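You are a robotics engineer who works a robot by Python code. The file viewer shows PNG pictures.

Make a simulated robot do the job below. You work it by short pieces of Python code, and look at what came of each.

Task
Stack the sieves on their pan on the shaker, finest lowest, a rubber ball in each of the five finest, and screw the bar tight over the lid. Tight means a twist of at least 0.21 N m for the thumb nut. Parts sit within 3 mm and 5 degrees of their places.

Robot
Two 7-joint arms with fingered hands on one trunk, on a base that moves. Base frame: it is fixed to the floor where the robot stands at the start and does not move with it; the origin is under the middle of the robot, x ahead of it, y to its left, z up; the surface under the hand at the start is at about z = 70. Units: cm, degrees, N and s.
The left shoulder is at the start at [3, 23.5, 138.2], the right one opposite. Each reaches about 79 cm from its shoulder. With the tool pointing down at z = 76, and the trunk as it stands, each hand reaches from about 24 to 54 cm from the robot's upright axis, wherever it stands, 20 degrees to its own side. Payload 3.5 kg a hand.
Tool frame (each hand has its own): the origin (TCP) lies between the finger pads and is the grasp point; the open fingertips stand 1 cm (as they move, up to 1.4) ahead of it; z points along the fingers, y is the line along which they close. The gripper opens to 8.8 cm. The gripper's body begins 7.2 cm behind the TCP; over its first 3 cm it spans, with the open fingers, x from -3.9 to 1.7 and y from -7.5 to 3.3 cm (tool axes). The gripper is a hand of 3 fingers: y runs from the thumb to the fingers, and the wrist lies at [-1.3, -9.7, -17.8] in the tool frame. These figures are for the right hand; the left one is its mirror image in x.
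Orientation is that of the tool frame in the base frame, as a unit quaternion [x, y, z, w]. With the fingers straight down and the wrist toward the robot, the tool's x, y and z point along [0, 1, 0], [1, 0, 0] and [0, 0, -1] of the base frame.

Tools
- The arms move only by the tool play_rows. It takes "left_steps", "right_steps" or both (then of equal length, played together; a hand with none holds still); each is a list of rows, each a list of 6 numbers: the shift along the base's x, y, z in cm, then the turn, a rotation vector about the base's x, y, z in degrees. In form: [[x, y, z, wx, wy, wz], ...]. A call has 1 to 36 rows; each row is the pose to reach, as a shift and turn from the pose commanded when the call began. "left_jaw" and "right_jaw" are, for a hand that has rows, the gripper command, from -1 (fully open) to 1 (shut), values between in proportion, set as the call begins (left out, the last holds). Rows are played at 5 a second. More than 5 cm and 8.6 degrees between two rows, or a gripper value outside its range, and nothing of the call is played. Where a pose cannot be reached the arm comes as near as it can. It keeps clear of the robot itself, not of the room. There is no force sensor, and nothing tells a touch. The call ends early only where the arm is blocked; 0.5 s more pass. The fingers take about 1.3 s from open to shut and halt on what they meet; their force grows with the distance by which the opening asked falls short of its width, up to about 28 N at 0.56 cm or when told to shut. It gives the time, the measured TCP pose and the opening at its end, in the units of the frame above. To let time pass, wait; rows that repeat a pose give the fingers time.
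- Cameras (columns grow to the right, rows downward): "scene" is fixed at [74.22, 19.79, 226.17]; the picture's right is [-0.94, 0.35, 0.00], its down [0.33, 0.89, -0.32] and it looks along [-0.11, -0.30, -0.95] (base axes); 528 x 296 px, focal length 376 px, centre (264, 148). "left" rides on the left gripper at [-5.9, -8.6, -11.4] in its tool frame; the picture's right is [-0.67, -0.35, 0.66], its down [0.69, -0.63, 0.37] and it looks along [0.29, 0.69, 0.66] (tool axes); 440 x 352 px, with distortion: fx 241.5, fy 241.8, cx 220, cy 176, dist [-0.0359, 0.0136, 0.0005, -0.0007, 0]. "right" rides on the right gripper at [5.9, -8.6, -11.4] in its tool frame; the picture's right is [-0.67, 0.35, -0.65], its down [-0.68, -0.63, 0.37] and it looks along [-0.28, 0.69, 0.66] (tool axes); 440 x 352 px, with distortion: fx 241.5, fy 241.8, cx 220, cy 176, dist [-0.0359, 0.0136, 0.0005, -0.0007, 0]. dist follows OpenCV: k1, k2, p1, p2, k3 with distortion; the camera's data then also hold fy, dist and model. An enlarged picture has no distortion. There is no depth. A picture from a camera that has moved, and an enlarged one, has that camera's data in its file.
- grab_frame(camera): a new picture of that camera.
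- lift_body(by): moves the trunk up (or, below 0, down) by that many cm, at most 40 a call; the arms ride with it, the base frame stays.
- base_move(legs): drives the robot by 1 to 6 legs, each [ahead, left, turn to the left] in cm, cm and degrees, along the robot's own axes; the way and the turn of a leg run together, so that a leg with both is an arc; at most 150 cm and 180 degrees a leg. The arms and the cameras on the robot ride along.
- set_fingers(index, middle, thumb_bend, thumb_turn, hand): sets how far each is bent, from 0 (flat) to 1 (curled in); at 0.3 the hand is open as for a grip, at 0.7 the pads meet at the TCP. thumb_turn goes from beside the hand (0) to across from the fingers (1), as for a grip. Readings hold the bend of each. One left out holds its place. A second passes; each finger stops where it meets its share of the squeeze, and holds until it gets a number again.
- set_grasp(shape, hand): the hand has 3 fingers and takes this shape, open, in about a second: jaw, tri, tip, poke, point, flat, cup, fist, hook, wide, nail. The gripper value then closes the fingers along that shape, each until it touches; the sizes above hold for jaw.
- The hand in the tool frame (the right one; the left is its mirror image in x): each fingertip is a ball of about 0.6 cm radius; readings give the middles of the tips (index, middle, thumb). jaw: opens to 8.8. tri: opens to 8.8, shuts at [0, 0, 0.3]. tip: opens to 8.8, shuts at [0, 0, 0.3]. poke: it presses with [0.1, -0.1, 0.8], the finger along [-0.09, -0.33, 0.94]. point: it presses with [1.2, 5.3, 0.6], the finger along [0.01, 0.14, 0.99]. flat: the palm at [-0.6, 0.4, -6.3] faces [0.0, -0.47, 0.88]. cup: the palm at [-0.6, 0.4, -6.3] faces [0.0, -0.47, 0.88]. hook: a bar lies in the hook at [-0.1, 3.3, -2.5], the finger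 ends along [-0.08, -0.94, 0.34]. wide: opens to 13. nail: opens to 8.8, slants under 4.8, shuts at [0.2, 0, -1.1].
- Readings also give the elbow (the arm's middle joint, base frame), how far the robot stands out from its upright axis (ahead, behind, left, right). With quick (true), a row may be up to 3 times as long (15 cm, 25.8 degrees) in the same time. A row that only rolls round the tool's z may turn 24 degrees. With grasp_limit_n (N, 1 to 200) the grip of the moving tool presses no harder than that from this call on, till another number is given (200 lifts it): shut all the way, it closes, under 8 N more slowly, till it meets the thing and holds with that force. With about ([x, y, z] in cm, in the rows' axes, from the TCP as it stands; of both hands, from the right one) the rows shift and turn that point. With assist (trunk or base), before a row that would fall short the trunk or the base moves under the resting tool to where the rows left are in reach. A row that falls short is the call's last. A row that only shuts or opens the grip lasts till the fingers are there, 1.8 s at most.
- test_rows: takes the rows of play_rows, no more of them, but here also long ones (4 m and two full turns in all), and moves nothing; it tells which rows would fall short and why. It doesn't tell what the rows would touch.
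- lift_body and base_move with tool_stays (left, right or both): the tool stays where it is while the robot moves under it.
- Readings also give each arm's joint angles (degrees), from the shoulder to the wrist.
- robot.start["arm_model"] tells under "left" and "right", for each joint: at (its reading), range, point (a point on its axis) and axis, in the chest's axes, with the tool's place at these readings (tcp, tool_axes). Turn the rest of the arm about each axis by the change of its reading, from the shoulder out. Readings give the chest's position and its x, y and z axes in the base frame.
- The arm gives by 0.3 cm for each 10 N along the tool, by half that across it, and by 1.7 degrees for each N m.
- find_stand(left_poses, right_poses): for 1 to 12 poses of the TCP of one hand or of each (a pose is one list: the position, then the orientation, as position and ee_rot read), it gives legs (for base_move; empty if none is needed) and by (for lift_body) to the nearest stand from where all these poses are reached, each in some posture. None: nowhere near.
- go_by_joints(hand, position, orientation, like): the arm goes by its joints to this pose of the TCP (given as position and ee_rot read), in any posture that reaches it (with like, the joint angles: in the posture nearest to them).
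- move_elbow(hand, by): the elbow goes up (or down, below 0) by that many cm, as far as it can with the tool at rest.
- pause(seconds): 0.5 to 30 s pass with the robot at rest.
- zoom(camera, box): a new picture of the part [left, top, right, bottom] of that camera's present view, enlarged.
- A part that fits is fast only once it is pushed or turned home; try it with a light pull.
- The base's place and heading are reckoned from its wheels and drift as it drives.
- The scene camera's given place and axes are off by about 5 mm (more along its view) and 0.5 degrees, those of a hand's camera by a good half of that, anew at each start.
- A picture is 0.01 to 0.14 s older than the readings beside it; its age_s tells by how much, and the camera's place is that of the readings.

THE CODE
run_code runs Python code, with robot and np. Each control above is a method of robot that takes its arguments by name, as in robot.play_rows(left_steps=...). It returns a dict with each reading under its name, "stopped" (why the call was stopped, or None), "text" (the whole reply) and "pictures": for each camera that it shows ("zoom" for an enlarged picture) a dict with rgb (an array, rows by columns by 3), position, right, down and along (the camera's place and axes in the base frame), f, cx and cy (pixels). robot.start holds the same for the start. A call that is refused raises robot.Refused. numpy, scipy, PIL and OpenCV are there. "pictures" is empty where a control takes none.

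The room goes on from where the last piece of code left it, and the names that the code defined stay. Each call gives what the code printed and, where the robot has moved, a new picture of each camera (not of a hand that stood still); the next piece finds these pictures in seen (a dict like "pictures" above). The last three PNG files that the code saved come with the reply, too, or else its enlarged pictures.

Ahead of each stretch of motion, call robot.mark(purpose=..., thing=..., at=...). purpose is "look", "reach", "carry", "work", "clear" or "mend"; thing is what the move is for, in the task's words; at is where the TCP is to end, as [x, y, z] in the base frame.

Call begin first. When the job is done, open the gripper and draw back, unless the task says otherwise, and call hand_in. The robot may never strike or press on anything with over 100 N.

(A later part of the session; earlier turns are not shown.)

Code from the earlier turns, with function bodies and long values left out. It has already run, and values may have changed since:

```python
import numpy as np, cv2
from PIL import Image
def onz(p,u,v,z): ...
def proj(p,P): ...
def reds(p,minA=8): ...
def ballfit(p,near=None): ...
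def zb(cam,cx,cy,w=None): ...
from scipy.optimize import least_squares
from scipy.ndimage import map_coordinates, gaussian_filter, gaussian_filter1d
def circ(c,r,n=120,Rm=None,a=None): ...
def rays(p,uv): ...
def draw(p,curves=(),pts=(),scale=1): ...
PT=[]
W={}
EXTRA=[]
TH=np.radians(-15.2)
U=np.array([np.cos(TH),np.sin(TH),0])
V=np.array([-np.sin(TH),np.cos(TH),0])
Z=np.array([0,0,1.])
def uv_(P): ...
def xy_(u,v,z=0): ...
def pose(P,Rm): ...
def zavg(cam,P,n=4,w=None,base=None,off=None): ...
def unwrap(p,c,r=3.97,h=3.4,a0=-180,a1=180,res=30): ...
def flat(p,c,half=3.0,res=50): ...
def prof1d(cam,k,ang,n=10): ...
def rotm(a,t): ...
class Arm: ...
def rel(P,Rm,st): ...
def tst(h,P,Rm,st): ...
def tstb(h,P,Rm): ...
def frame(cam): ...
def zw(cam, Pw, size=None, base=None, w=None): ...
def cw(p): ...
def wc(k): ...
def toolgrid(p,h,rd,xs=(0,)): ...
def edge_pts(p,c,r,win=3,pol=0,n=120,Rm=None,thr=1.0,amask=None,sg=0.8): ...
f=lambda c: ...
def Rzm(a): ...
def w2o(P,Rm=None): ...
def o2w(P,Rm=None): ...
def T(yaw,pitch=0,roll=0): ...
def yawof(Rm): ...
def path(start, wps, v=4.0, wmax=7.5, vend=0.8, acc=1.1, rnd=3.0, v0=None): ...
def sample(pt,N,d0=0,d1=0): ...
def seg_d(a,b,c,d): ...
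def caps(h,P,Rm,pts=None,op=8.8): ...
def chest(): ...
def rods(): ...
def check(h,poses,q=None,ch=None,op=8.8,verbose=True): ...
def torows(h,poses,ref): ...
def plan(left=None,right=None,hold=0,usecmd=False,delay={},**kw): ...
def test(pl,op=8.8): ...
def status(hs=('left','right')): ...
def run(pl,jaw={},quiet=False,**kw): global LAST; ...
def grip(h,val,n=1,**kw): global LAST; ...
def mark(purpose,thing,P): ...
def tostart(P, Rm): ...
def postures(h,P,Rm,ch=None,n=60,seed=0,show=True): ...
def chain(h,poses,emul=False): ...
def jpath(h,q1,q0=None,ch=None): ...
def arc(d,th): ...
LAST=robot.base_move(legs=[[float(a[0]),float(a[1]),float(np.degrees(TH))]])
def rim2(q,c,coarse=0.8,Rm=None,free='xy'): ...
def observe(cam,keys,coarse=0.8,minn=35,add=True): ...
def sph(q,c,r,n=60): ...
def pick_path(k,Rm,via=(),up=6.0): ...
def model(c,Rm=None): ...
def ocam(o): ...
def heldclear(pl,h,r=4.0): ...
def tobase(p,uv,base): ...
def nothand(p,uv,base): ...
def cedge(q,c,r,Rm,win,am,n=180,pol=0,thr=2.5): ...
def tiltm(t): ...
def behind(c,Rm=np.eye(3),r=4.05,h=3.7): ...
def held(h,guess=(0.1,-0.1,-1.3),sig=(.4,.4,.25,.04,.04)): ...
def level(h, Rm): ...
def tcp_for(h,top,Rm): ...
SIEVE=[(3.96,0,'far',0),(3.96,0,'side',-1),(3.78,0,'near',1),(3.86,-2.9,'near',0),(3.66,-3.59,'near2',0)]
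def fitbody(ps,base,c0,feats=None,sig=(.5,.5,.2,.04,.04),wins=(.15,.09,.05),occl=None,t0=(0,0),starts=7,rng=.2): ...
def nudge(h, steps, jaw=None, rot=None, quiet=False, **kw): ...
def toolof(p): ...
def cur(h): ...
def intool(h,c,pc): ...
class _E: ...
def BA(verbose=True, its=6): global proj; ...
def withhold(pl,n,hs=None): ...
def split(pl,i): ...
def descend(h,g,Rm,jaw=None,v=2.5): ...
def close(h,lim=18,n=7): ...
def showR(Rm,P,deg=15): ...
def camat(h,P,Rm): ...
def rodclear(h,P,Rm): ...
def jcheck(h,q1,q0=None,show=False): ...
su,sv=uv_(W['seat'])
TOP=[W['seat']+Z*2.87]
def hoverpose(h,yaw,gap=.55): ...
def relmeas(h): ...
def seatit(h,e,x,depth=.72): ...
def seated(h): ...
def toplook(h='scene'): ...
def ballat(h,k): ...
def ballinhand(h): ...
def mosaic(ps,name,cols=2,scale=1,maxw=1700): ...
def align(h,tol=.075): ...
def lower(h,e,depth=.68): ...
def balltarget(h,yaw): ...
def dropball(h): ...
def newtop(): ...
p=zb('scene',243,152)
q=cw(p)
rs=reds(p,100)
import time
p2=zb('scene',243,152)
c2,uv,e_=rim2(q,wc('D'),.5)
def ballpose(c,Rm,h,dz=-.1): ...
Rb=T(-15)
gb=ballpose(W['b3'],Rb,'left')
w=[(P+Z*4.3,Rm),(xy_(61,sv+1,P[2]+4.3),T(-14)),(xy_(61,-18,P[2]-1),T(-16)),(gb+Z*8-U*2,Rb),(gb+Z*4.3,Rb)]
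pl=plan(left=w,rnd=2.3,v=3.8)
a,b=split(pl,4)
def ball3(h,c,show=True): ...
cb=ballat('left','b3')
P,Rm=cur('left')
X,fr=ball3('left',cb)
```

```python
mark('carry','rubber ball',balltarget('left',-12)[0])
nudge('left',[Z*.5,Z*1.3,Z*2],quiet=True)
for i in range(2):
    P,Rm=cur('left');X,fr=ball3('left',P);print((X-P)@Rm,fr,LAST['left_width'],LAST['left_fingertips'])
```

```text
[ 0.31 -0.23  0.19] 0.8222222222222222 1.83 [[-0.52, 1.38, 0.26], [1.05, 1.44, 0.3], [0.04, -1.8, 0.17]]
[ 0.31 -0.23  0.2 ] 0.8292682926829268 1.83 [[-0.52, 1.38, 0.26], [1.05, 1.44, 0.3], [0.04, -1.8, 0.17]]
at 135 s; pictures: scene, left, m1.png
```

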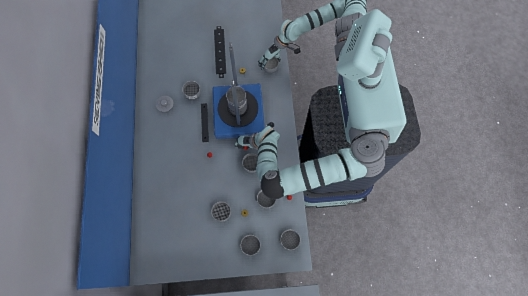

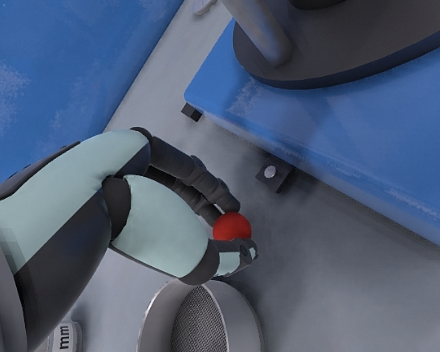

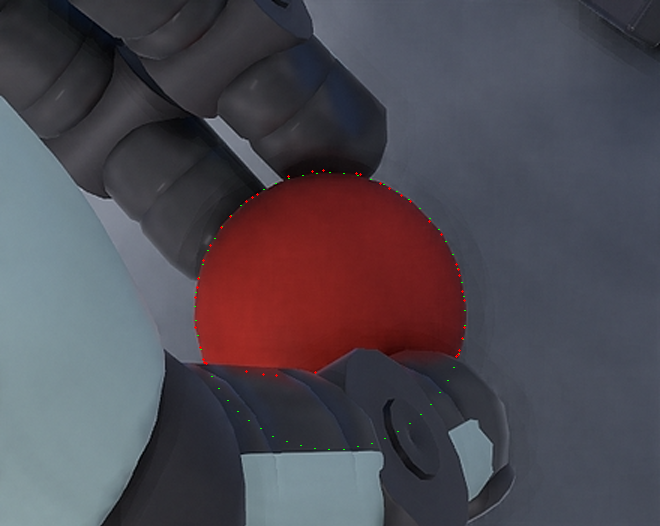

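```python
def balltarget(h,yaw):
    Rm=T(yaw);c=TOP[-1]-Z*(2.75-1.2-.15);return ballpose(c,Rm,h,.15),Rm
def carryball():
    gt,Rt=balltarget('left',-12);P,Rm=cur('left');zt_=TOP[-1][2]
    w=[(P+Z*4.5-U*1,Rm),(xy_(60.5,-17,zt_+1),T(-18)),(xy_(61.5,sv+1,zt_+3.2),T(-14)),(gt+Z*4.6,Rt),(gt,Rt)]
    pl=plan(left=w,rnd=2.2,v=3.4,vend=.6);assert test(pl,op=2.5)
    mark('carry','rubber ball',gt);run(pl)
    P,Rm=cur('left');assert LAST['left_width']>1;X,fr=ball3('left',P);print((X-P)@Rm,fr,X-TOP[-1])
carryball()
```

```text
left ik err 0.01 {'rod': (2.7, 'flange', 'L'), 'low': (6.8, 'palm'), 'stack': (4.4, 'palm')} q [104.   9. -96.  81.  78. -78. 118.] elbow [ 59.  -3. 116.]
rows 16 arms apart 21.2 ('cam', 'wrist')
['every row is in reach']
left uvz [ 70.29 -32.56  87.27] yaw -12.3 w 1.79 err [-0.11 -0.09 -0.03] rot err [ 0.28 -0.09 -0.34] elbow [ 59.  -3. 116.] q [105.   9. -96.  82.  78. -78. 119.]
[ 0.2  -0.33  0.06] 0.5882352941176471 [-0.3   0.06 -1.34]
at 139 s; pictures: scene, left, m1.png
```

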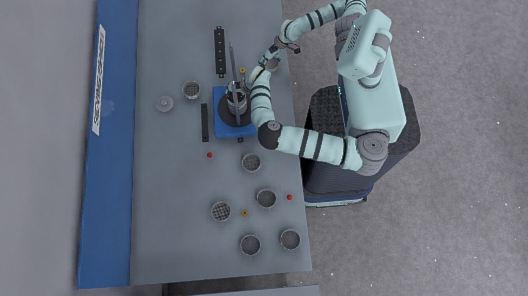

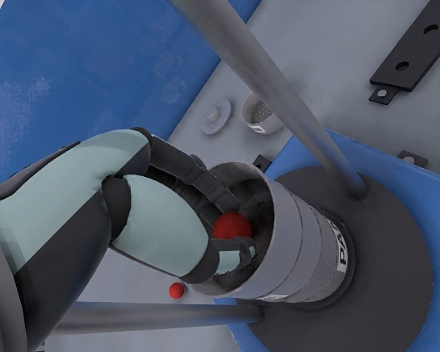

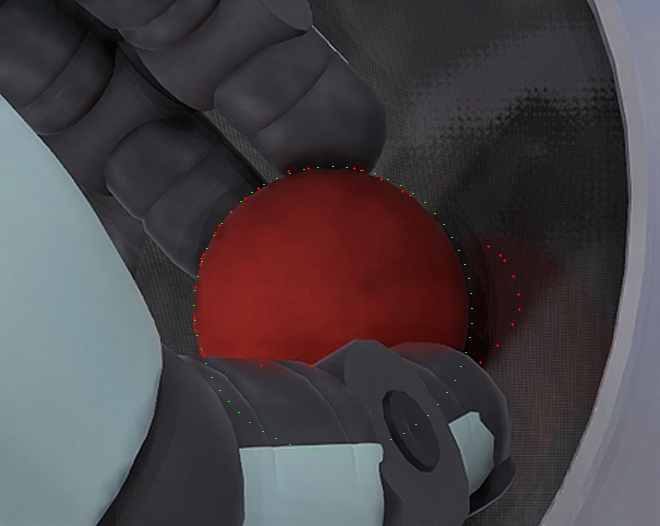

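```python
dropball('left')
P,Rm=cur('left');Rb=T(-25);gb=ballpose(W['b2'],Rb,'left')
wl=[(P+Z*4.3,Rm),(xy_(60,sv+1,P[2]+4.3),T(-14)),(xy_(61,-17,P[2]+1),T(-20)),(gb+Z*8-U*3+V*1,Rb),(gb+Z*4.3,Rb)]
pll=plan(left=wl,rnd=2.3,v=3.8);assert test(pll,op=4.8);a,b=split(pll,4);run(a,quiet=True)
pz=zw('left',TOP[-1]-Z,11);print('ball seen',reds(pz,200));assert reds(pz,200)
hov,Rh=hoverpose('right',5,.45);zc=hov[2]+1.2;Pr,Rr=cur('right')
wr=[(Pr+Z*8+U*.5,Rr),(xy_(59,-46,zc-1),T(40)),(xy_(62,-35.5,zc),T(28)),(hov-U*3+Z*1,T(12)),(hov,Rh)]
pl=plan(left=dict(w=wl[1:],v0=1.5,v=3.8),right=dict(w=wr,vend=.5,v=3.4),rnd=2.3,delay={'left':(0,6),'right':(5,0)});ok=test(pl);heldclear(pl,'right');assert ok
mark('carry','sieve',hov-Z*1.1);run(pl,jaw={'left':-.1})
e,x,y,im=align('right');mosaic(im+[pz['rgb']],'m1.png',cols=3)
```

```text
3.08
left ik err 0.03 {'rod': (2.6, 'flange', 'L'), 'low': (7.4, 'palm'), 'stack': (5.9, 'palm')} q [  91.   27. -112.   65.   68.  -28.   72.] elbow [ 60.   9. 111.]
rows 18 arms apart 21.3 ('cam', 'wrist')
['every row is in reach']
ball seen [(np.float64(243.48307410795974), np.float64(165.66605672461117), np.int32(1093))]
left ik err 0.01 {'rod': (2.2, 'fing', 'L'), 'low': (7.4, 'palm'), 'stack': (9.2, 'palm')} q [  91.   26. -113.   65.   68.  -28.   72.] elbow [ 60.   9. 111.]
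right ik err 0.01 {'rod': (2.9, 'palm', 'R'), 'low': (4.4, 'palm'), 'stack': (8.5, 'palm')} q [  54.   52.  -43.  124.   74. -109.   98.] elbow [ 50. -60. 103.]
rows 21 arms apart 14.1 ('cam', 'fing')
['every row is in reach']
held to rods 2.6
left uvz [ 84.09 -13.23  75.87] yaw -25.0 w 4.71 err [0.01 0.04 0.05] rot err [-0.01  0.34  0.04] elbow [ 60.   9. 111.] q [  91.   27. -111.   67.   67.  -29.   72.]
right uvz [ 70.57 -32.22  91.47] yaw 4.9 w 7.7 err [ 0.01 -0.08  0.  ] rot err [-0.33  0.55 -0.1 ] elbow [ 50. -59. 102.] q [  54.   52.  -43.  125.   76. -111.   99.]
held [-0.31 -0.35 -1.15] tilt [-0.12  3.87] n 142 164 sd [0.02 0.01 0.04] [0.17 0.19] bottom [-0.32 -0.52  2.45]
below [ 0.21 -0.05 -0.03] n 145 150 sd [0.02 0.01 0.05] | foot - rim [-0.56 -0.21  0.51]
held [-0.42 -0.15 -0.73] tilt [0.54 1.09] n 188 208 sd [0.01 0.01 0.02] [0.14 0.19] bottom [-0.42 -0.41  2.86]
below [ 0.24 -0.03  0.04] n 135 151 sd [0.02 0.02 0.05] | foot - rim [ 0.02 -0.11  0.05]
held [-0.42 -0.14 -0.74] tilt [0.62 0.32] n 173 207 sd [0.01 0.01 0.02] [0.15 0.18] bottom [-0.4  -0.43  2.85]
below [0.17 0.08 0.12] n 71 94 sd [0.02 0.02 0.06] | foot - rim [ 0.15 -0.15 -0.05]
held [-0.43 -0.13 -0.71] tilt [0.57 0.32] n 176 208 sd [0.02 0.01 0.02] [0.15 0.18] bottom [-0.41 -0.41  2.88]
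below [ 0.24 -0.06 -0.02] n 80 90 sd [0.02 0.02 0.06] | foot - rim [-0.04  0.13  0.05]
at 150 s; pictures: scene, right, left, m1.png
```

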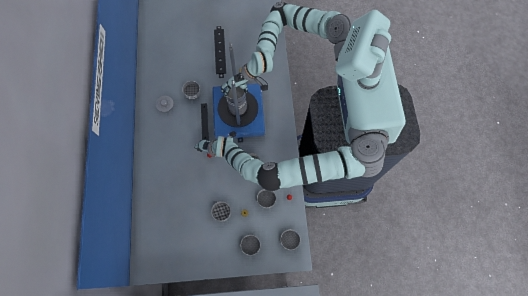

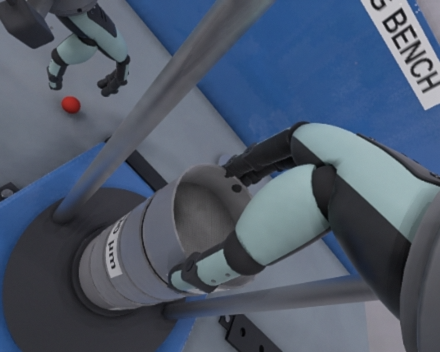

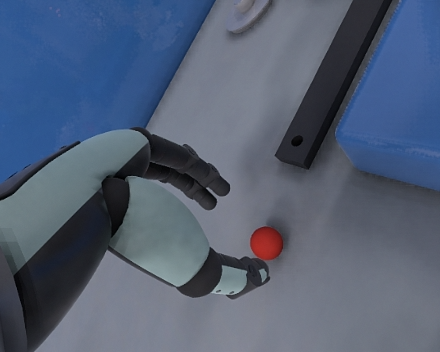

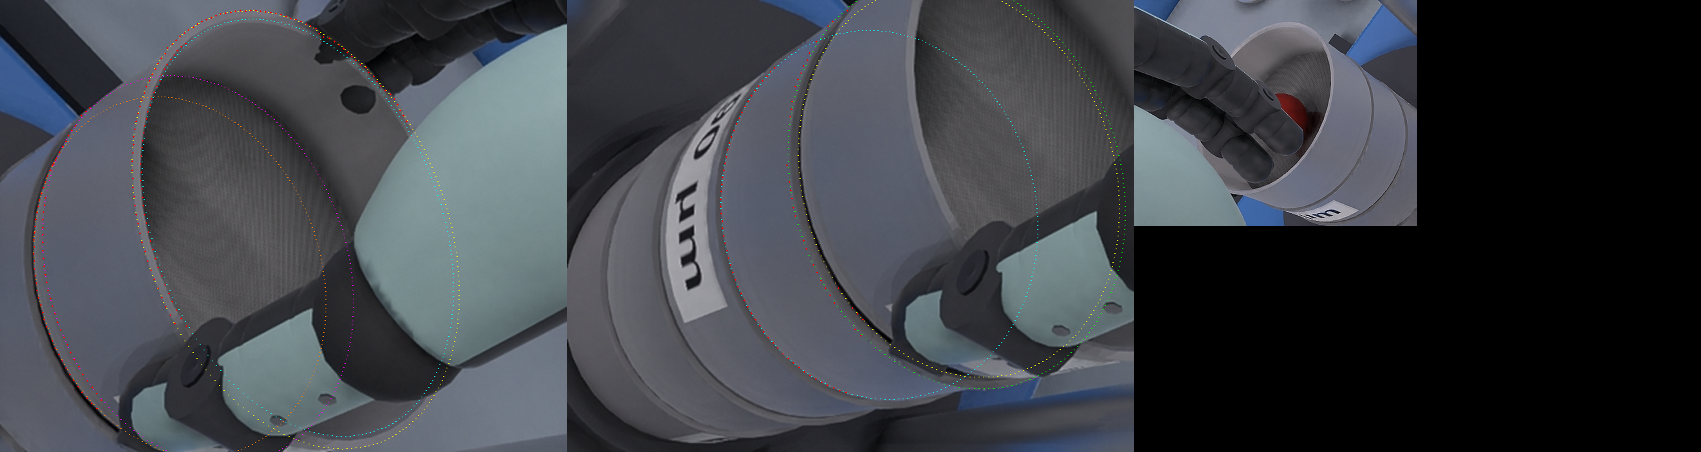

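```python
e,x,y,im=relmeas('right');mosaic(im,'m1.png');print(LAST['right_fingertips'])
```

```text
held [-0.43 -0.13 -0.71] tilt [0.6  0.35] n 177 207 sd [0.01 0.01 0.02] [0.15 0.17] bottom [-0.41 -0.42  2.88]
below [ 0.33  0.05 -0.04] n 124 132 sd [0.02 0.02 0.05] | foot - rim [-0.02  0.03 -0.03]
[[0.5, 4.2, 0.43], [-0.94, 4.14, 0.39], [0.01, -4.11, 0.37]]
at 150 s; pictures: m1.png
```

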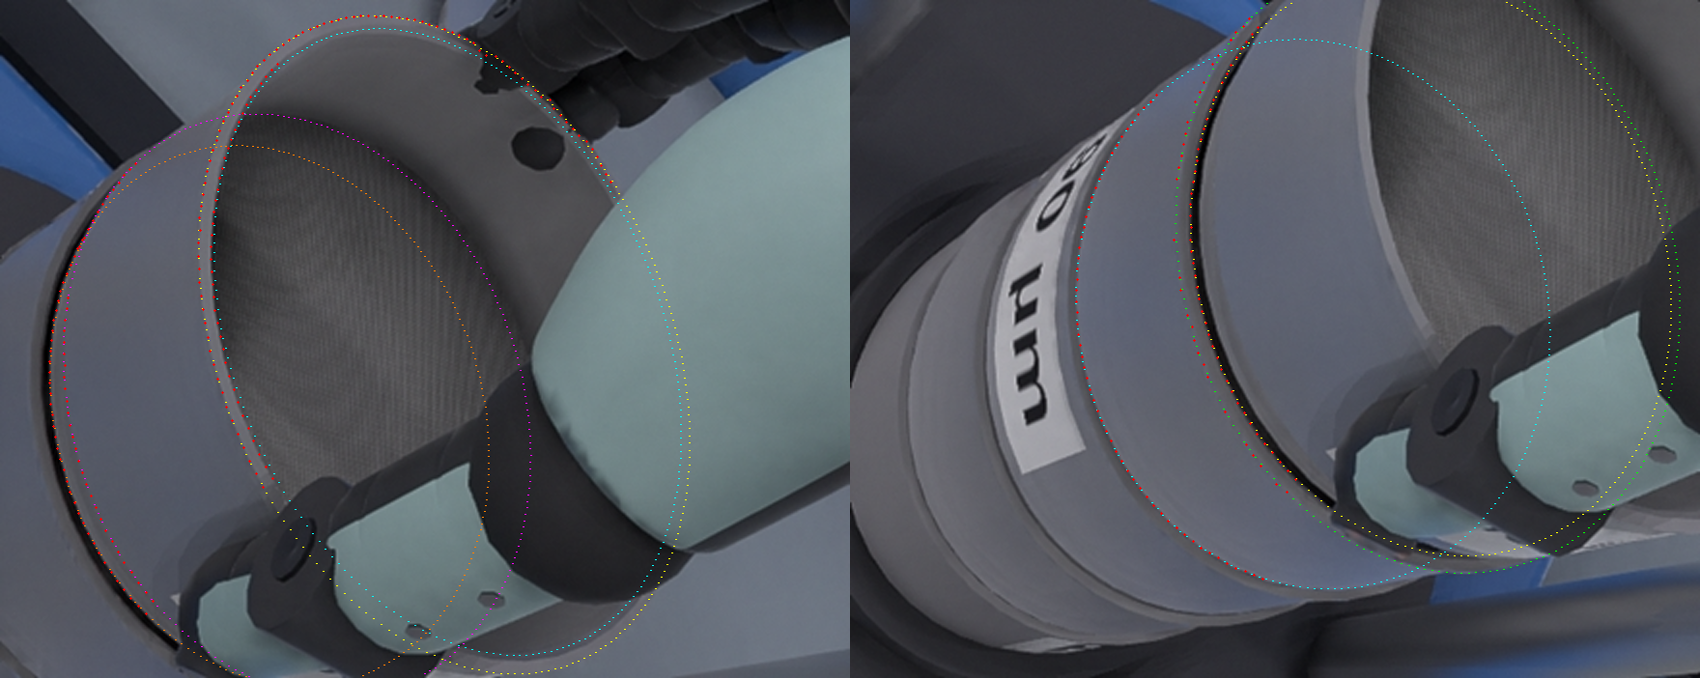

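```python
good,x2,y,im=lower('right',e);mosaic(im,'m1.png')
```

```text
right uvz [ 70.69 -31.88  90.74] yaw 5.0 w 7.71 err [-0.01 -0.1  -0.08] rot err [ 0.    0.25 -0.05] elbow [ 49. -60. 101.] q [  50.   51.  -43.  127.   66. -108.   98.]
held [-0.46 -0.11 -0.7 ] tilt [0.08 0.6 ] n 168 209 sd [0.02 0.01 0.02] [0.16 0.18] bottom [-0.48 -0.4   2.89]
top - below [ 0.11 -0.07  2.86] foot [ 0.07 -0.06 -0.74] 99 99 abs [ 0.24 -0.15  2.87]
SEATED
at 151 s; pictures: scene, right, m1.png
```

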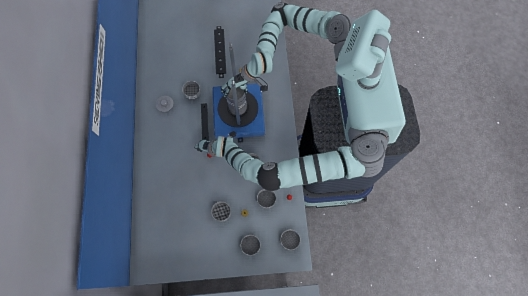

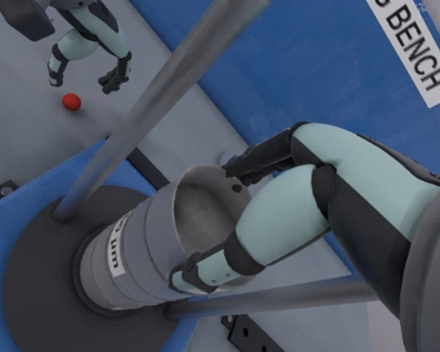

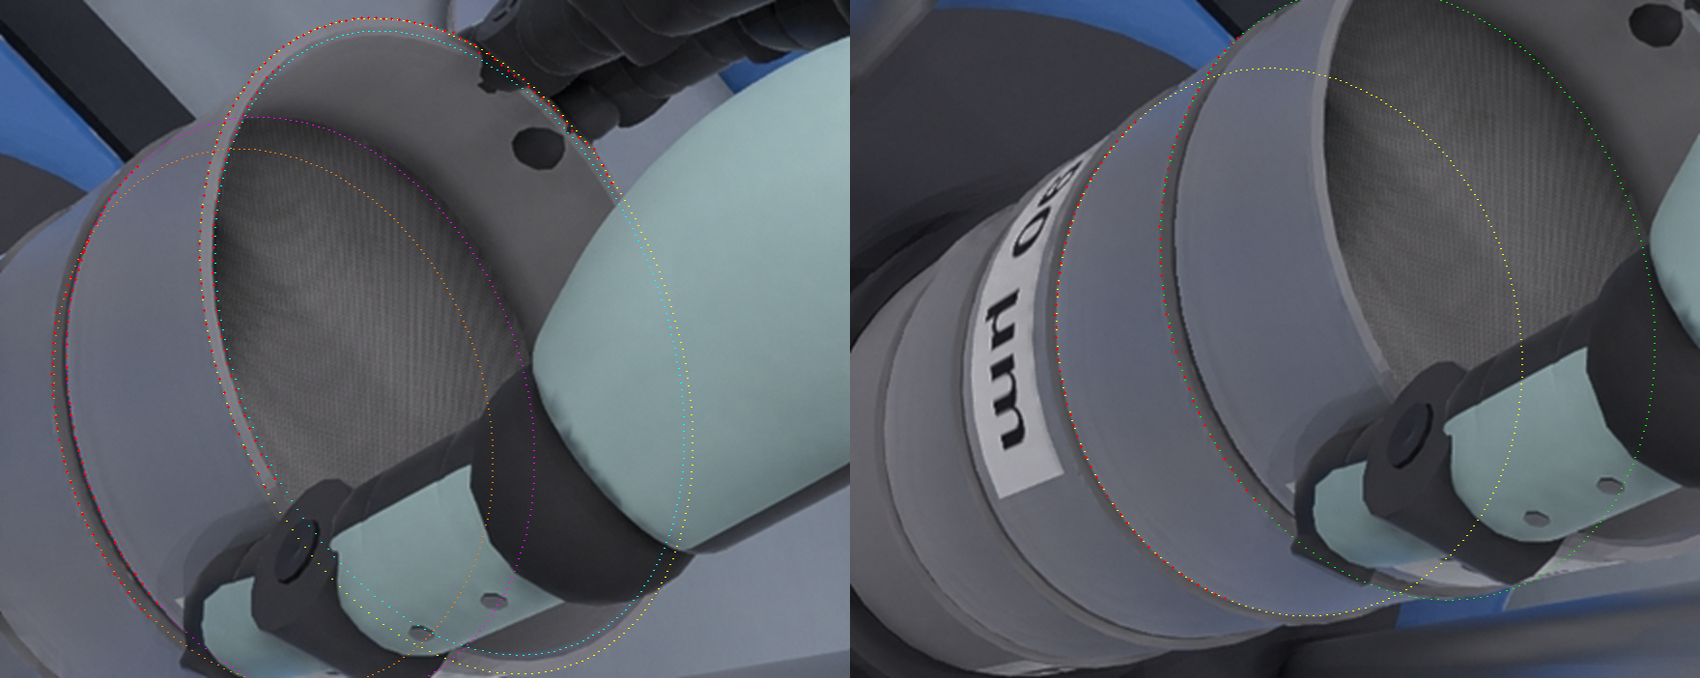

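```python
newtop();print(TOP[-1],x2[:3])
P,Rm=cur('right')
wr=[(P+Z*3.6,Rm),(xy_(62,sv-1.5,P[2]+3.8),T(22)),(xy_(59.5,-46,92),T(38)),(xy_(66,-60,88),T(40))]
pl=withhold(plan(right=wr,rnd=2.3,v=3.6),3);assert test(pl)
mark('clear','sieve',wr[-1][0]);run(pl,jaw={'right':-1})
ims=toplook()
def takeball(k,Rb):
    cb=ballat('left',k);mark('reach','rubber ball',cb)
    descend('left',ballpose(cb,Rb,'left',-.2),Rb)
    P,Rm=cur('left');X,fr=ball3('left',cb,False);d=(X-P)@Rm;print('before',d,fr)
    if d[2]>.3 and fr>.7: nudge('left',[-Z*min(d[2]-.15,.3)],quiet=True)
    close('left',8,7)
    P,Rm=cur('left');X,fr=ball3('left',cb);print('after',(X-P)@Rm,fr)
takeball('b2',Rb);mosaic(ims,'m2.png')
```

```text
[ 59.39 -49.58  91.47] [ 59.62 -49.73  91.42]
right ik err 0.49 {'rod': (2.9, 'fing', 'R'), 'low': (8.7, 'upper'), 'stack': (4.9, 'palm')} q [  16.   40.   28.  103.  107. -120.    1.] elbow [ 35. -61.  92.]
rows 17 arms apart 13.9 ('cam', 'fing')
['every row is in reach']
right uvz [ 65.96 -59.91  88.16] yaw 40.0 w 8.77 err [-0.01  0.1   0.16] rot err [-0.14 -0.23 -0.04] elbow [ 31. -71. 106.] q [  3.  76.   4. 103. 114. -69. -14.]
top [ 0.14 -0.2   0.  ] 91.46592700718607 tilt [-0.46  0.04] 238 240
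b2 [-0.14  0.1 ] inl 0.88
before [0.23 0.07 0.05] 1.0
left width 1.68 [[-0.4, 1.24, 0.23], [0.85, 1.32, 0.44], [0.02, -1.69, 0.33]] None
after [ 0.17 -0.19  0.08] 0.717391304347826
at 163 s; pictures: scene, right, left, m1.png, m2.png
```

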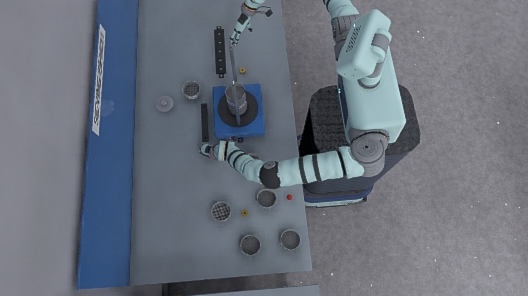

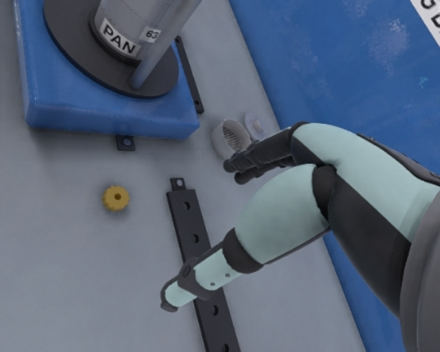

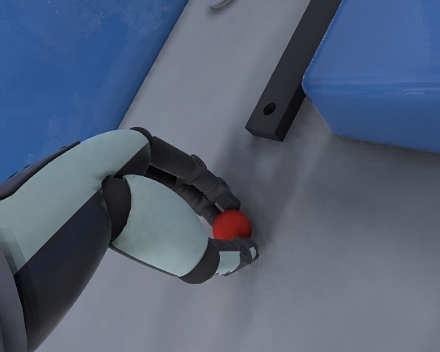

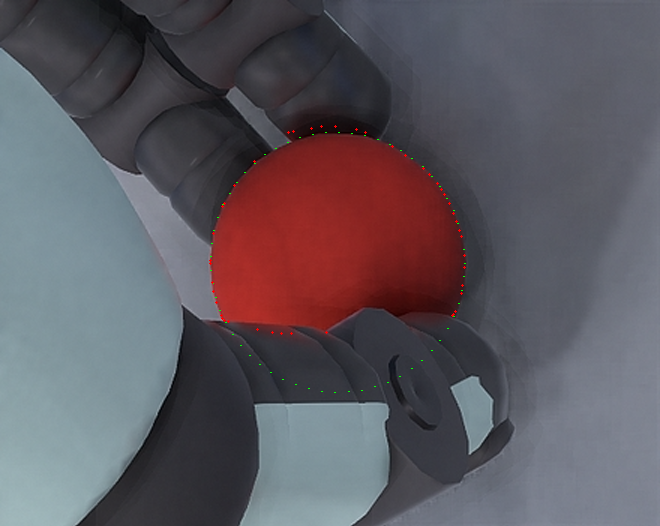

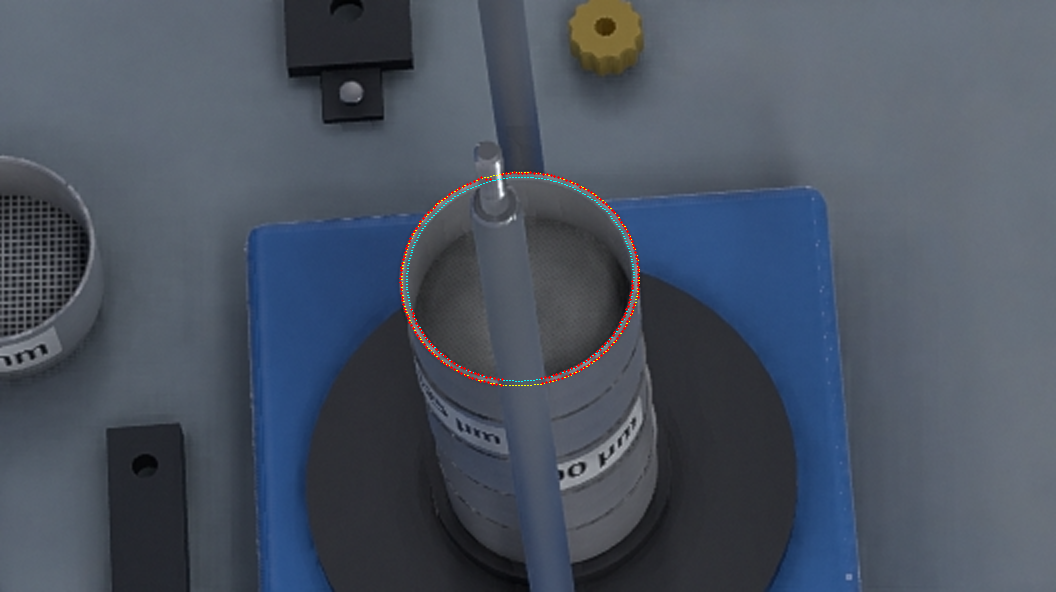

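```python
TOP[-1][:2]+=[.12,-.08]
carryball()
```

```text
left ik err 0.02 {'rod': (2.6, 'flange', 'L'), 'low': (4.7, 'palm'), 'stack': (4.4, 'palm')} q [109.  11. -96.  83.  82. -78. 118.] elbow [ 59.  -3. 118.]
rows 21 arms apart 20.1 ('cam', 'fing')
['every row is in reach']
left uvz [ 70.43 -32.33  89.98] yaw -12.2 w 0.0 err [-0.04  0.17 -0.23] rot err [ 0.18 -0.16 -0.16] elbow [ 59.  -2. 119.] q [110.  11. -96.  85.  83. -78. 119.]
Traceback (most recent call last):
  File "code84", line 3, in <module>
    carryball()
    ~~~~~~~~~^^
  File "code79", line 9, in carryball
    P,Rm=cur('left');assert LAST['left_width']>1;X,fr=ball3('left',P);print((X-P)@Rm,fr,X-TOP[-1])
                            ^^^^^^^^^^^^^^^^^^^^
AssertionError
at 168 s; pictures: scene, left
```

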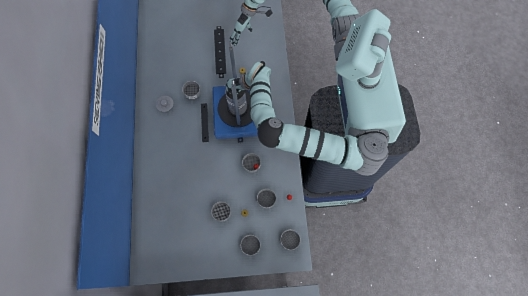

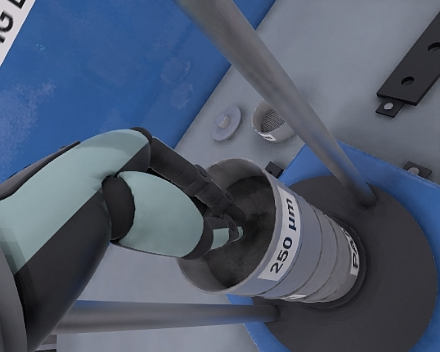

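```python
p=zw('scene',wc('D'));q=cw(p);rs=reds(p,100);print(rs)
c2,uv,e_=rim2(q,wc('D'),.8);print('D',c2-wc('D'),len(uv))
for u,v,a in rs: X=onz(q,u+.5,v+.5,c2[2]-1.55);print(X,uv_(X),uv_(X)-uv_(c2),np.linalg.norm((X-c2)[:2]))
Image.fromarray(cv2.resize(p['rgb'],None,fx=2.5,fy=2.5,interpolation=cv2.INTER_CUBIC)).save('m1.png');print(LAST['text'])
```

```text
[(np.float64(290.49538461538464), np.float64(171.5953846153846), np.int32(650))]
D [ 0.01 -0.02  0.  ] 97
[ 60.72 -22.78  72.52] [64.57 -6.07] [-1.8  1.5] 2.3382130593380075
clock: 168.0
left_position: [59.35, -49.52, 90.15]
left_ee_rot: [0.854, 0.52, 0.003, -0.001]
left_width: 0.0
left_shape: jaw
left_bend: [0.71, 0.71, 0.7, 1.0]
left_fingertips: [[-0.48, 0.45, 0.32], [0.92, 0.11, 0.27], [-0.02, -0.35, 0.24]]
left_joint angles: [109.6, 11.3, -96.1, 84.7, 82.7, -78.1, 118.8]
left_elbow: [56.37, -17.51, 118.83]
right_position: [47.85, -74.93, 88.02]
right_ee_rot: [0.54, 0.842, 0.001, -0.001]
right_width: 8.77
right_shape: jaw
right_bend: [0.31, 0.3, 0.3, 0.97]
right_fingertips: [[0.51, 4.84, 0.19], [-0.92, 4.91, 0.39], [0.04, -5.06, 0.14]]
right_joint angles: [3.3, 75.4, 4.6, 103.2, 113.7, -70.2, -13.0]
right_elbow: [11.13, -75.53, 105.76]
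left joints allow a turn about the tool's z of: [120.0, -40.0]
trunk travel left (down, up): [-21.7, 23.8]
robot x, y, heading: [17.1, -21.95, -15.5]
stands out: [52.0, 25.8, 30.5, 59.9]
chest position: [18.77, -22.9, 113.86]
chest axes: [[0.9528, -0.2618, -0.1537], [0.2652, 0.9642, 0.0022], [0.1476, -0.0429, 0.9881]]
at 168 s; pictures: m1.png
```

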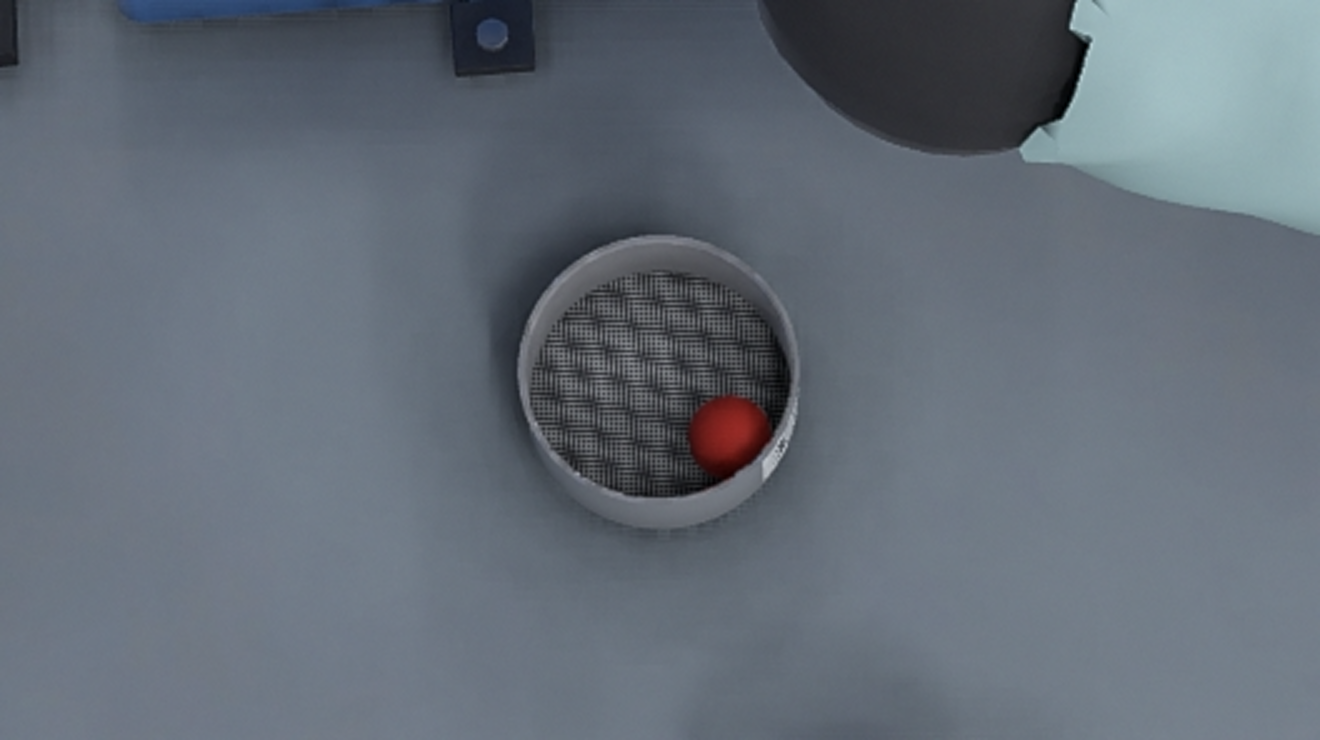

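```python
cD=c2.copy();bD=X.copy();dd=(bD-cD)*[1,1,0];dd/=np.linalg.norm(dd);bD=np.r_[(cD+dd*2.47)[:2],cD[2]-1.55]
yawS=np.degrees(np.arctan2(-dd[1],-dd[0])-TH);print(yawS)
RS=T(yawS)
def strokepose(cD,dd,r,RS,h=1.3): return cD+dd*r+Z*(h-1.55)-RS@[.2,3.1,.28]
s0=strokepose(cD,dd,2.95,RS);P,Rm=cur('left')
w=[(P+Z*4.3,Rm),(xy_(60,sv+1,P[2]+4.3),T(-14)),(xy_(59.5,-17,P[2]-1),T(-25)),(s0+Z*6,RS),(s0+Z*2.2,RS)]
pl=plan(left=w,rnd=2.3,v=3.8);assert test(pl,op=5)
mark('mend','rubber ball',s0);a,b=split(pl,4);run(a,quiet=True);run(b,jaw={'left':-.12});print(LAST['left_fingertips'])
base=frame('left');p=zw('left',cD-Z,11,base);q=cw(p)
xD,inf=fitbody([p],base,cD,SIEVE[:3],sig=(.4,.4,.1,.002,.002));print(xD[:3]-cD,inf['n'],inf['of'])
P,Rm=cur('left');Image.fromarray(draw(q,[circ(xD[:3],3.96),sph(q,bD+xD[:3]-cD,1.2)]+[sph(q,P+Rm@t,.6) for t in LAST['left_fingertips']],scale=2.5)).save('m1.png')
```

```text
-39.79290548420112
left ik err 0.03 {'rod': (2.6, 'flange', 'L'), 'low': (7.9, 'palm'), 'stack': (5.7, 'palm')} q [  85.   59. -116.  125.   20.  -46.  103.] elbow [ 54.  25. 113.]
rows 16 arms apart 20.5 ('fing', 'fing')
['every row is in reach']
left uvz [61.67 -3.72 76.6 ] yaw -39.8 w 4.83 err [0.11 0.1  0.3 ] rot err [0.14 0.02 0.02] elbow [ 54.  25. 113.] q [  84.   59. -115.  125.   20.  -46.  102.]
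[[-0.51, 2.93, 0.36], [0.93, 2.98, 0.31], [0.04, -3.03, 0.17]]
[0.01 0.24 0.04] 177 181
at 172 s; pictures: scene, left, m1.png
```

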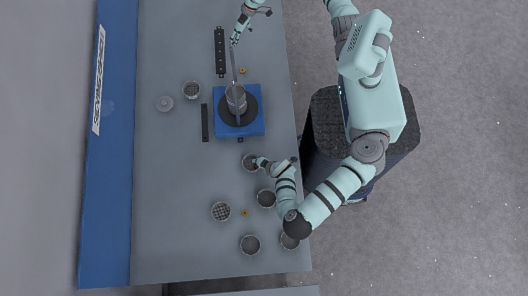

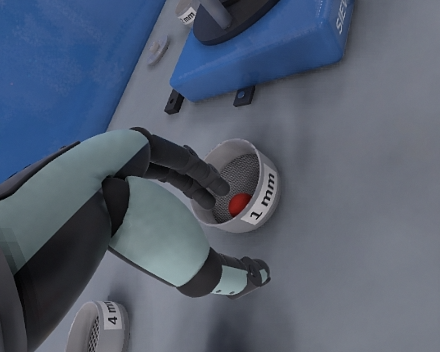

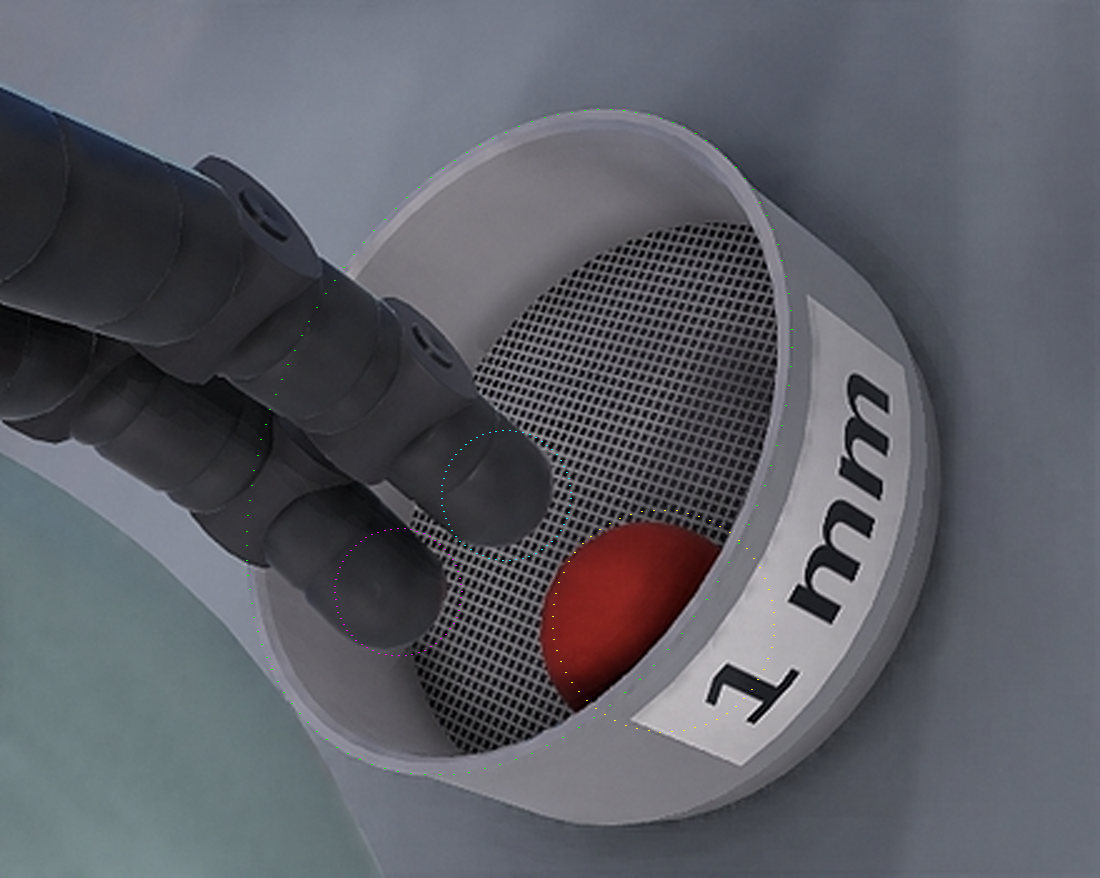

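```python
P,Rm=cur('left');tipm=(np.array(LAST['left_fingertips'][0])+LAST['left_fingertips'][1])/2
tgt=xD[:3]*[1,1,0]+Z*cD[2]+dd*2.92+Z*(1.27-1.55)-RS@tipm+RS[:,0]*.15
d0=tgt-P;print(d0);l=d0*[1,1,0];f=RS[:,1]
steps=[l+Z*d0[2]*.35,l+Z*d0[2]*.7,d0+Z*.2,d0]+[d0+f*s for s in (.3,.8,1.4,2.0,2.6,3.0,3.25)]+[d0+f*3.3+Z*z for z in (.5,1.4,2.0)]
mark('mend','rubber ball',tgt+f*3.3)
nudge('left',steps)
base=frame('left');p=zw('left',cD-Z,11,base);q=cw(p)
xD,inf=fitbody([p],base,xD[:3],SIEVE[:3],sig=(.4,.4,.1,.002,.002));print(xD[:3]-cD,inf['n'],inf['of'])
ps=zw('scene',cD);qs=cw(ps);rs=reds(ps,60)
for u,v,a in rs: X=onz(qs,u+.5,v+.5,cD[2]-1.55);print(a,uv_(X)-uv_(cD))
mosaic([cv2.resize(p['rgb'],None,fx=2,fy=2),cv2.resize(ps['rgb'],None,fx=2,fy=2)],'m1.png')
```

```text
[ 0.11  0.07 -2.47]
left uvz [64.29 -5.75 75.96] yaw -39.7 w 4.92 err [0.11 0.09 0.13] rot err [0.08 0.01 0.06] elbow [ 56.  22. 113.] q [  87.   54. -116.  119.   23.  -44.  103.]
[-0.    0.18 -0.04] 143 150
452 [-0.35  0.87]
at 175 s; pictures: scene, left, m1.png
```

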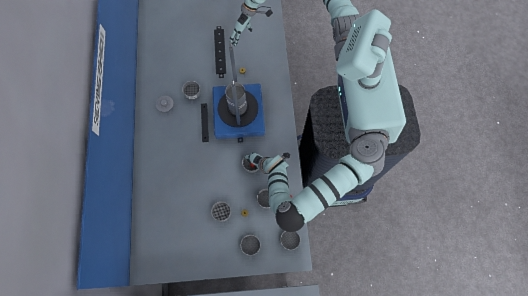

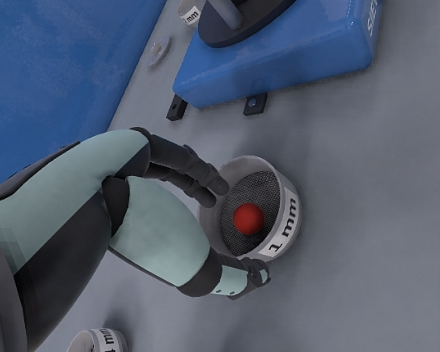

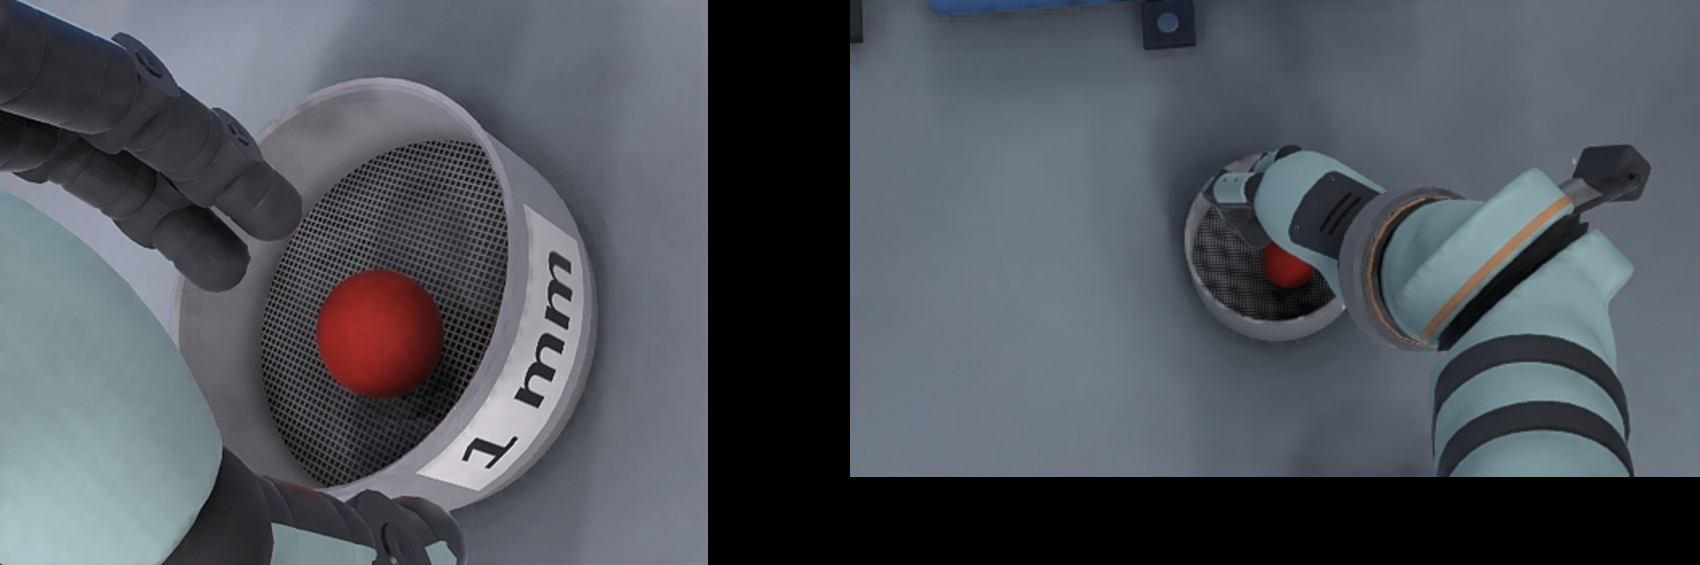

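```python
W['b2']=np.r_[X[:2],cD[2]-1.55];PT[:]=[o for o in PT if o['k']!='b2']
EXTRA[:]=[e_ for e_ in EXTRA if 'b2' not in e_[1] and 'b3' not in e_[1]]
cb=ballat('left','b2');X3,fr=ball3('left',cb,False);print(uv_(cb)-uv_(xD),X3-cb,fr)
Rb=T(-12);gb=ballpose(cb,Rb,'left',-.15)
pl=plan(left=[(gb+Z*3.3,Rb)],v=3);mark('reach','rubber ball',gb);run(pl,jaw={'left':.3});print(LAST['left_fingertips'])
base=frame('left');p=zw('left',cD-Z,11,base);q=cw(p)
xD,inf=fitbody([p],base,xD[:3],SIEVE[:3],sig=(.4,.4,.1,.002,.002));print(xD[:3]-cD,inf['n'],inf['of'])
W['b2']=cb;cb2=ballat('left','b2');P,Rm=cur('left');print((cb2-P)@Rm)
Image.fromarray(draw(q,[sph(q,cb2,1.2)],scale=2)).save('m1.png')
```

```text
b2 [-0.18 -0.03] inl 1.0
[-0.47  0.62] [ 0.06 -0.03 -0.09] 0.9473684210526315
left uvz [65.67 -7.02 75.75] yaw -12.2 w 3.11 err [-0.26 -0.02  0.08] rot err [-0.09  0.28 -0.19] elbow [ 57.  20. 110.] q [  82.   48. -108.  118.   40.  -73.  128.]
[[-0.56, 2.15, 0.33], [0.87, 2.14, 0.41], [0.04, -2.16, 0.15]]
[-0.13  0.09 -0.04] 148 152
b2 [-0.15 -0.06] inl 0.81
[0.17 0.03 3.23]
at 177 s; pictures: scene, left, m1.png
```

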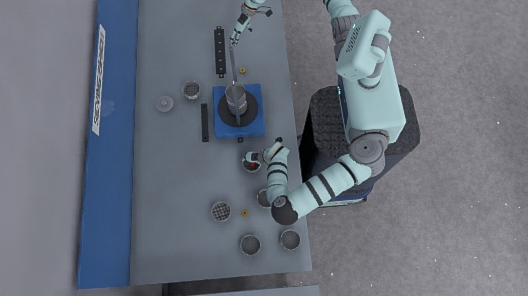

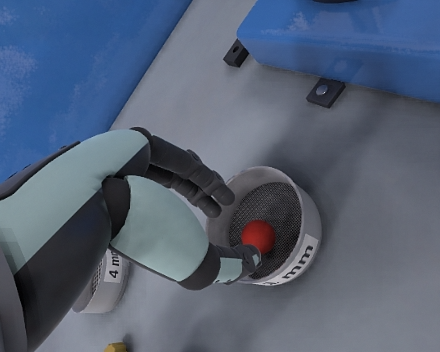

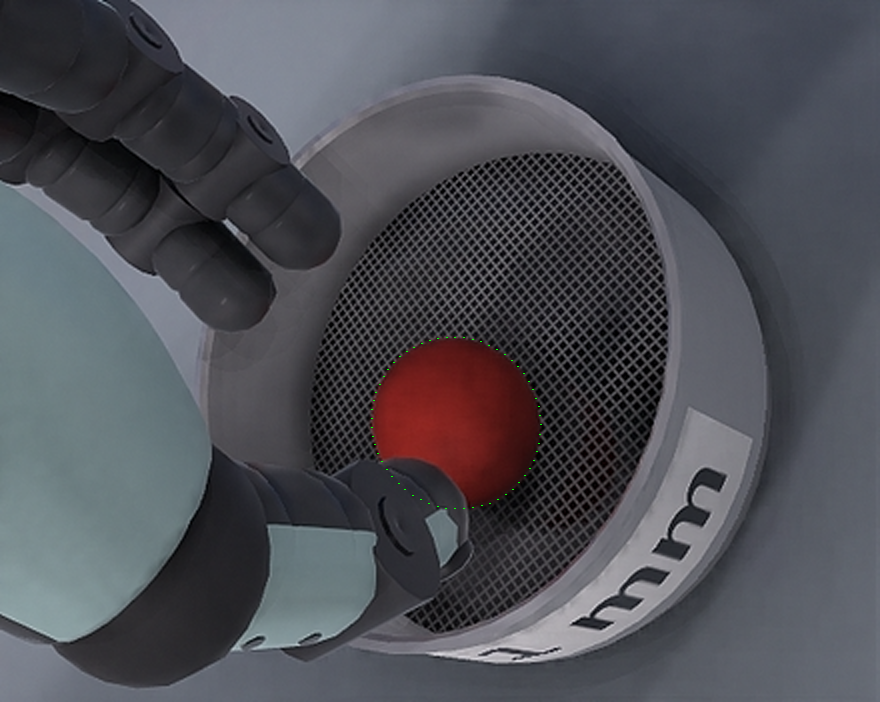

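```python
l=Rm[:,1]*.06
nudge('left',[l-Z*z for z in (.9,1.9,2.7,3.2,3.4)])
P,Rm=cur('left');X3,fr=ball3('left',cb2,False);print('before',(X3-P)@Rm,fr,X3-cb2,LAST['left_fingertips'])
grip('left',.56,5,grasp_limit_n=5)
P,Rm=cur('left');X3,fr=ball3('left',cb2);print('after',(X3-P)@Rm,fr)
```

```text
left uvz [65.9  -7.14 72.58] yaw -12.3 w 2.75 err [-0.12 -0.17  0.31] rot err [-0.13  0.31 -0.31] elbow [ 56.  20. 108.] q [  78.   45. -108.  113.   36.  -71.  127.]
before [ 0.23 -0.26  0.18] 0.8043478260869565 [-0.02  0.   -0.12] [[-0.56, 2.15, 0.33], [0.93, 1.93, 0.3], [-0.01, -1.99, 0.34]]
left width 2.22 [[-0.51, 1.68, 0.28], [0.87, 1.61, 0.21], [0.02, -1.38, 0.21]] None
after [ 0.22  0.05 -0.27] 0.8888888888888888
at 180 s; pictures: scene, left, m1.png
```

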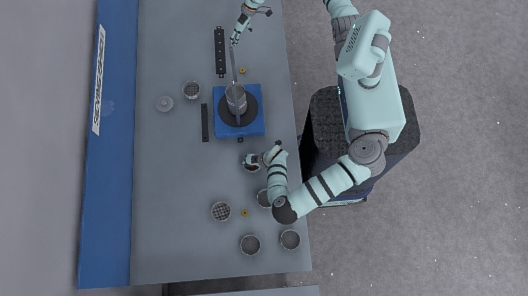

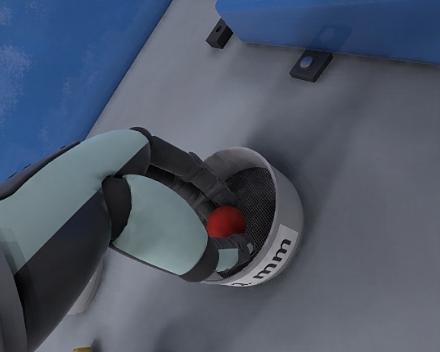

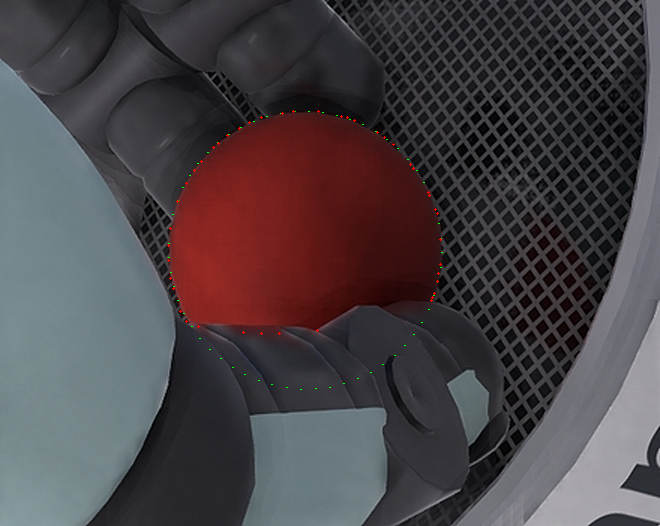

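```python
mark('carry','rubber ball',balltarget('left',-12)[0])
nudge('left',[Z*z for z in (.5,1.3,2.3,3.3,4.0)],quiet=True)
P,Rm=cur('left');X3,fr=ball3('left',P);print((X3-P)@Rm,fr,LAST['left_width'],LAST['left_fingertips'])
base=frame('left');p=zw('left',cD-Z,11,base)
xD,inf=fitbody([p],base,xD[:3],SIEVE[:3],sig=(.4,.4,.1,.01,.01));print(xD[:3]-cD,inf['n'],inf['of'])
```

```text
[ 0.23  0.07 -0.24] 0.84 2.22 [[-0.51, 1.68, 0.28], [0.87, 1.61, 0.21], [0.02, -1.38, 0.21]]
[-0.2   0.3  -0.11] 154 155
at 181 s; pictures: scene, left, m1.png
```

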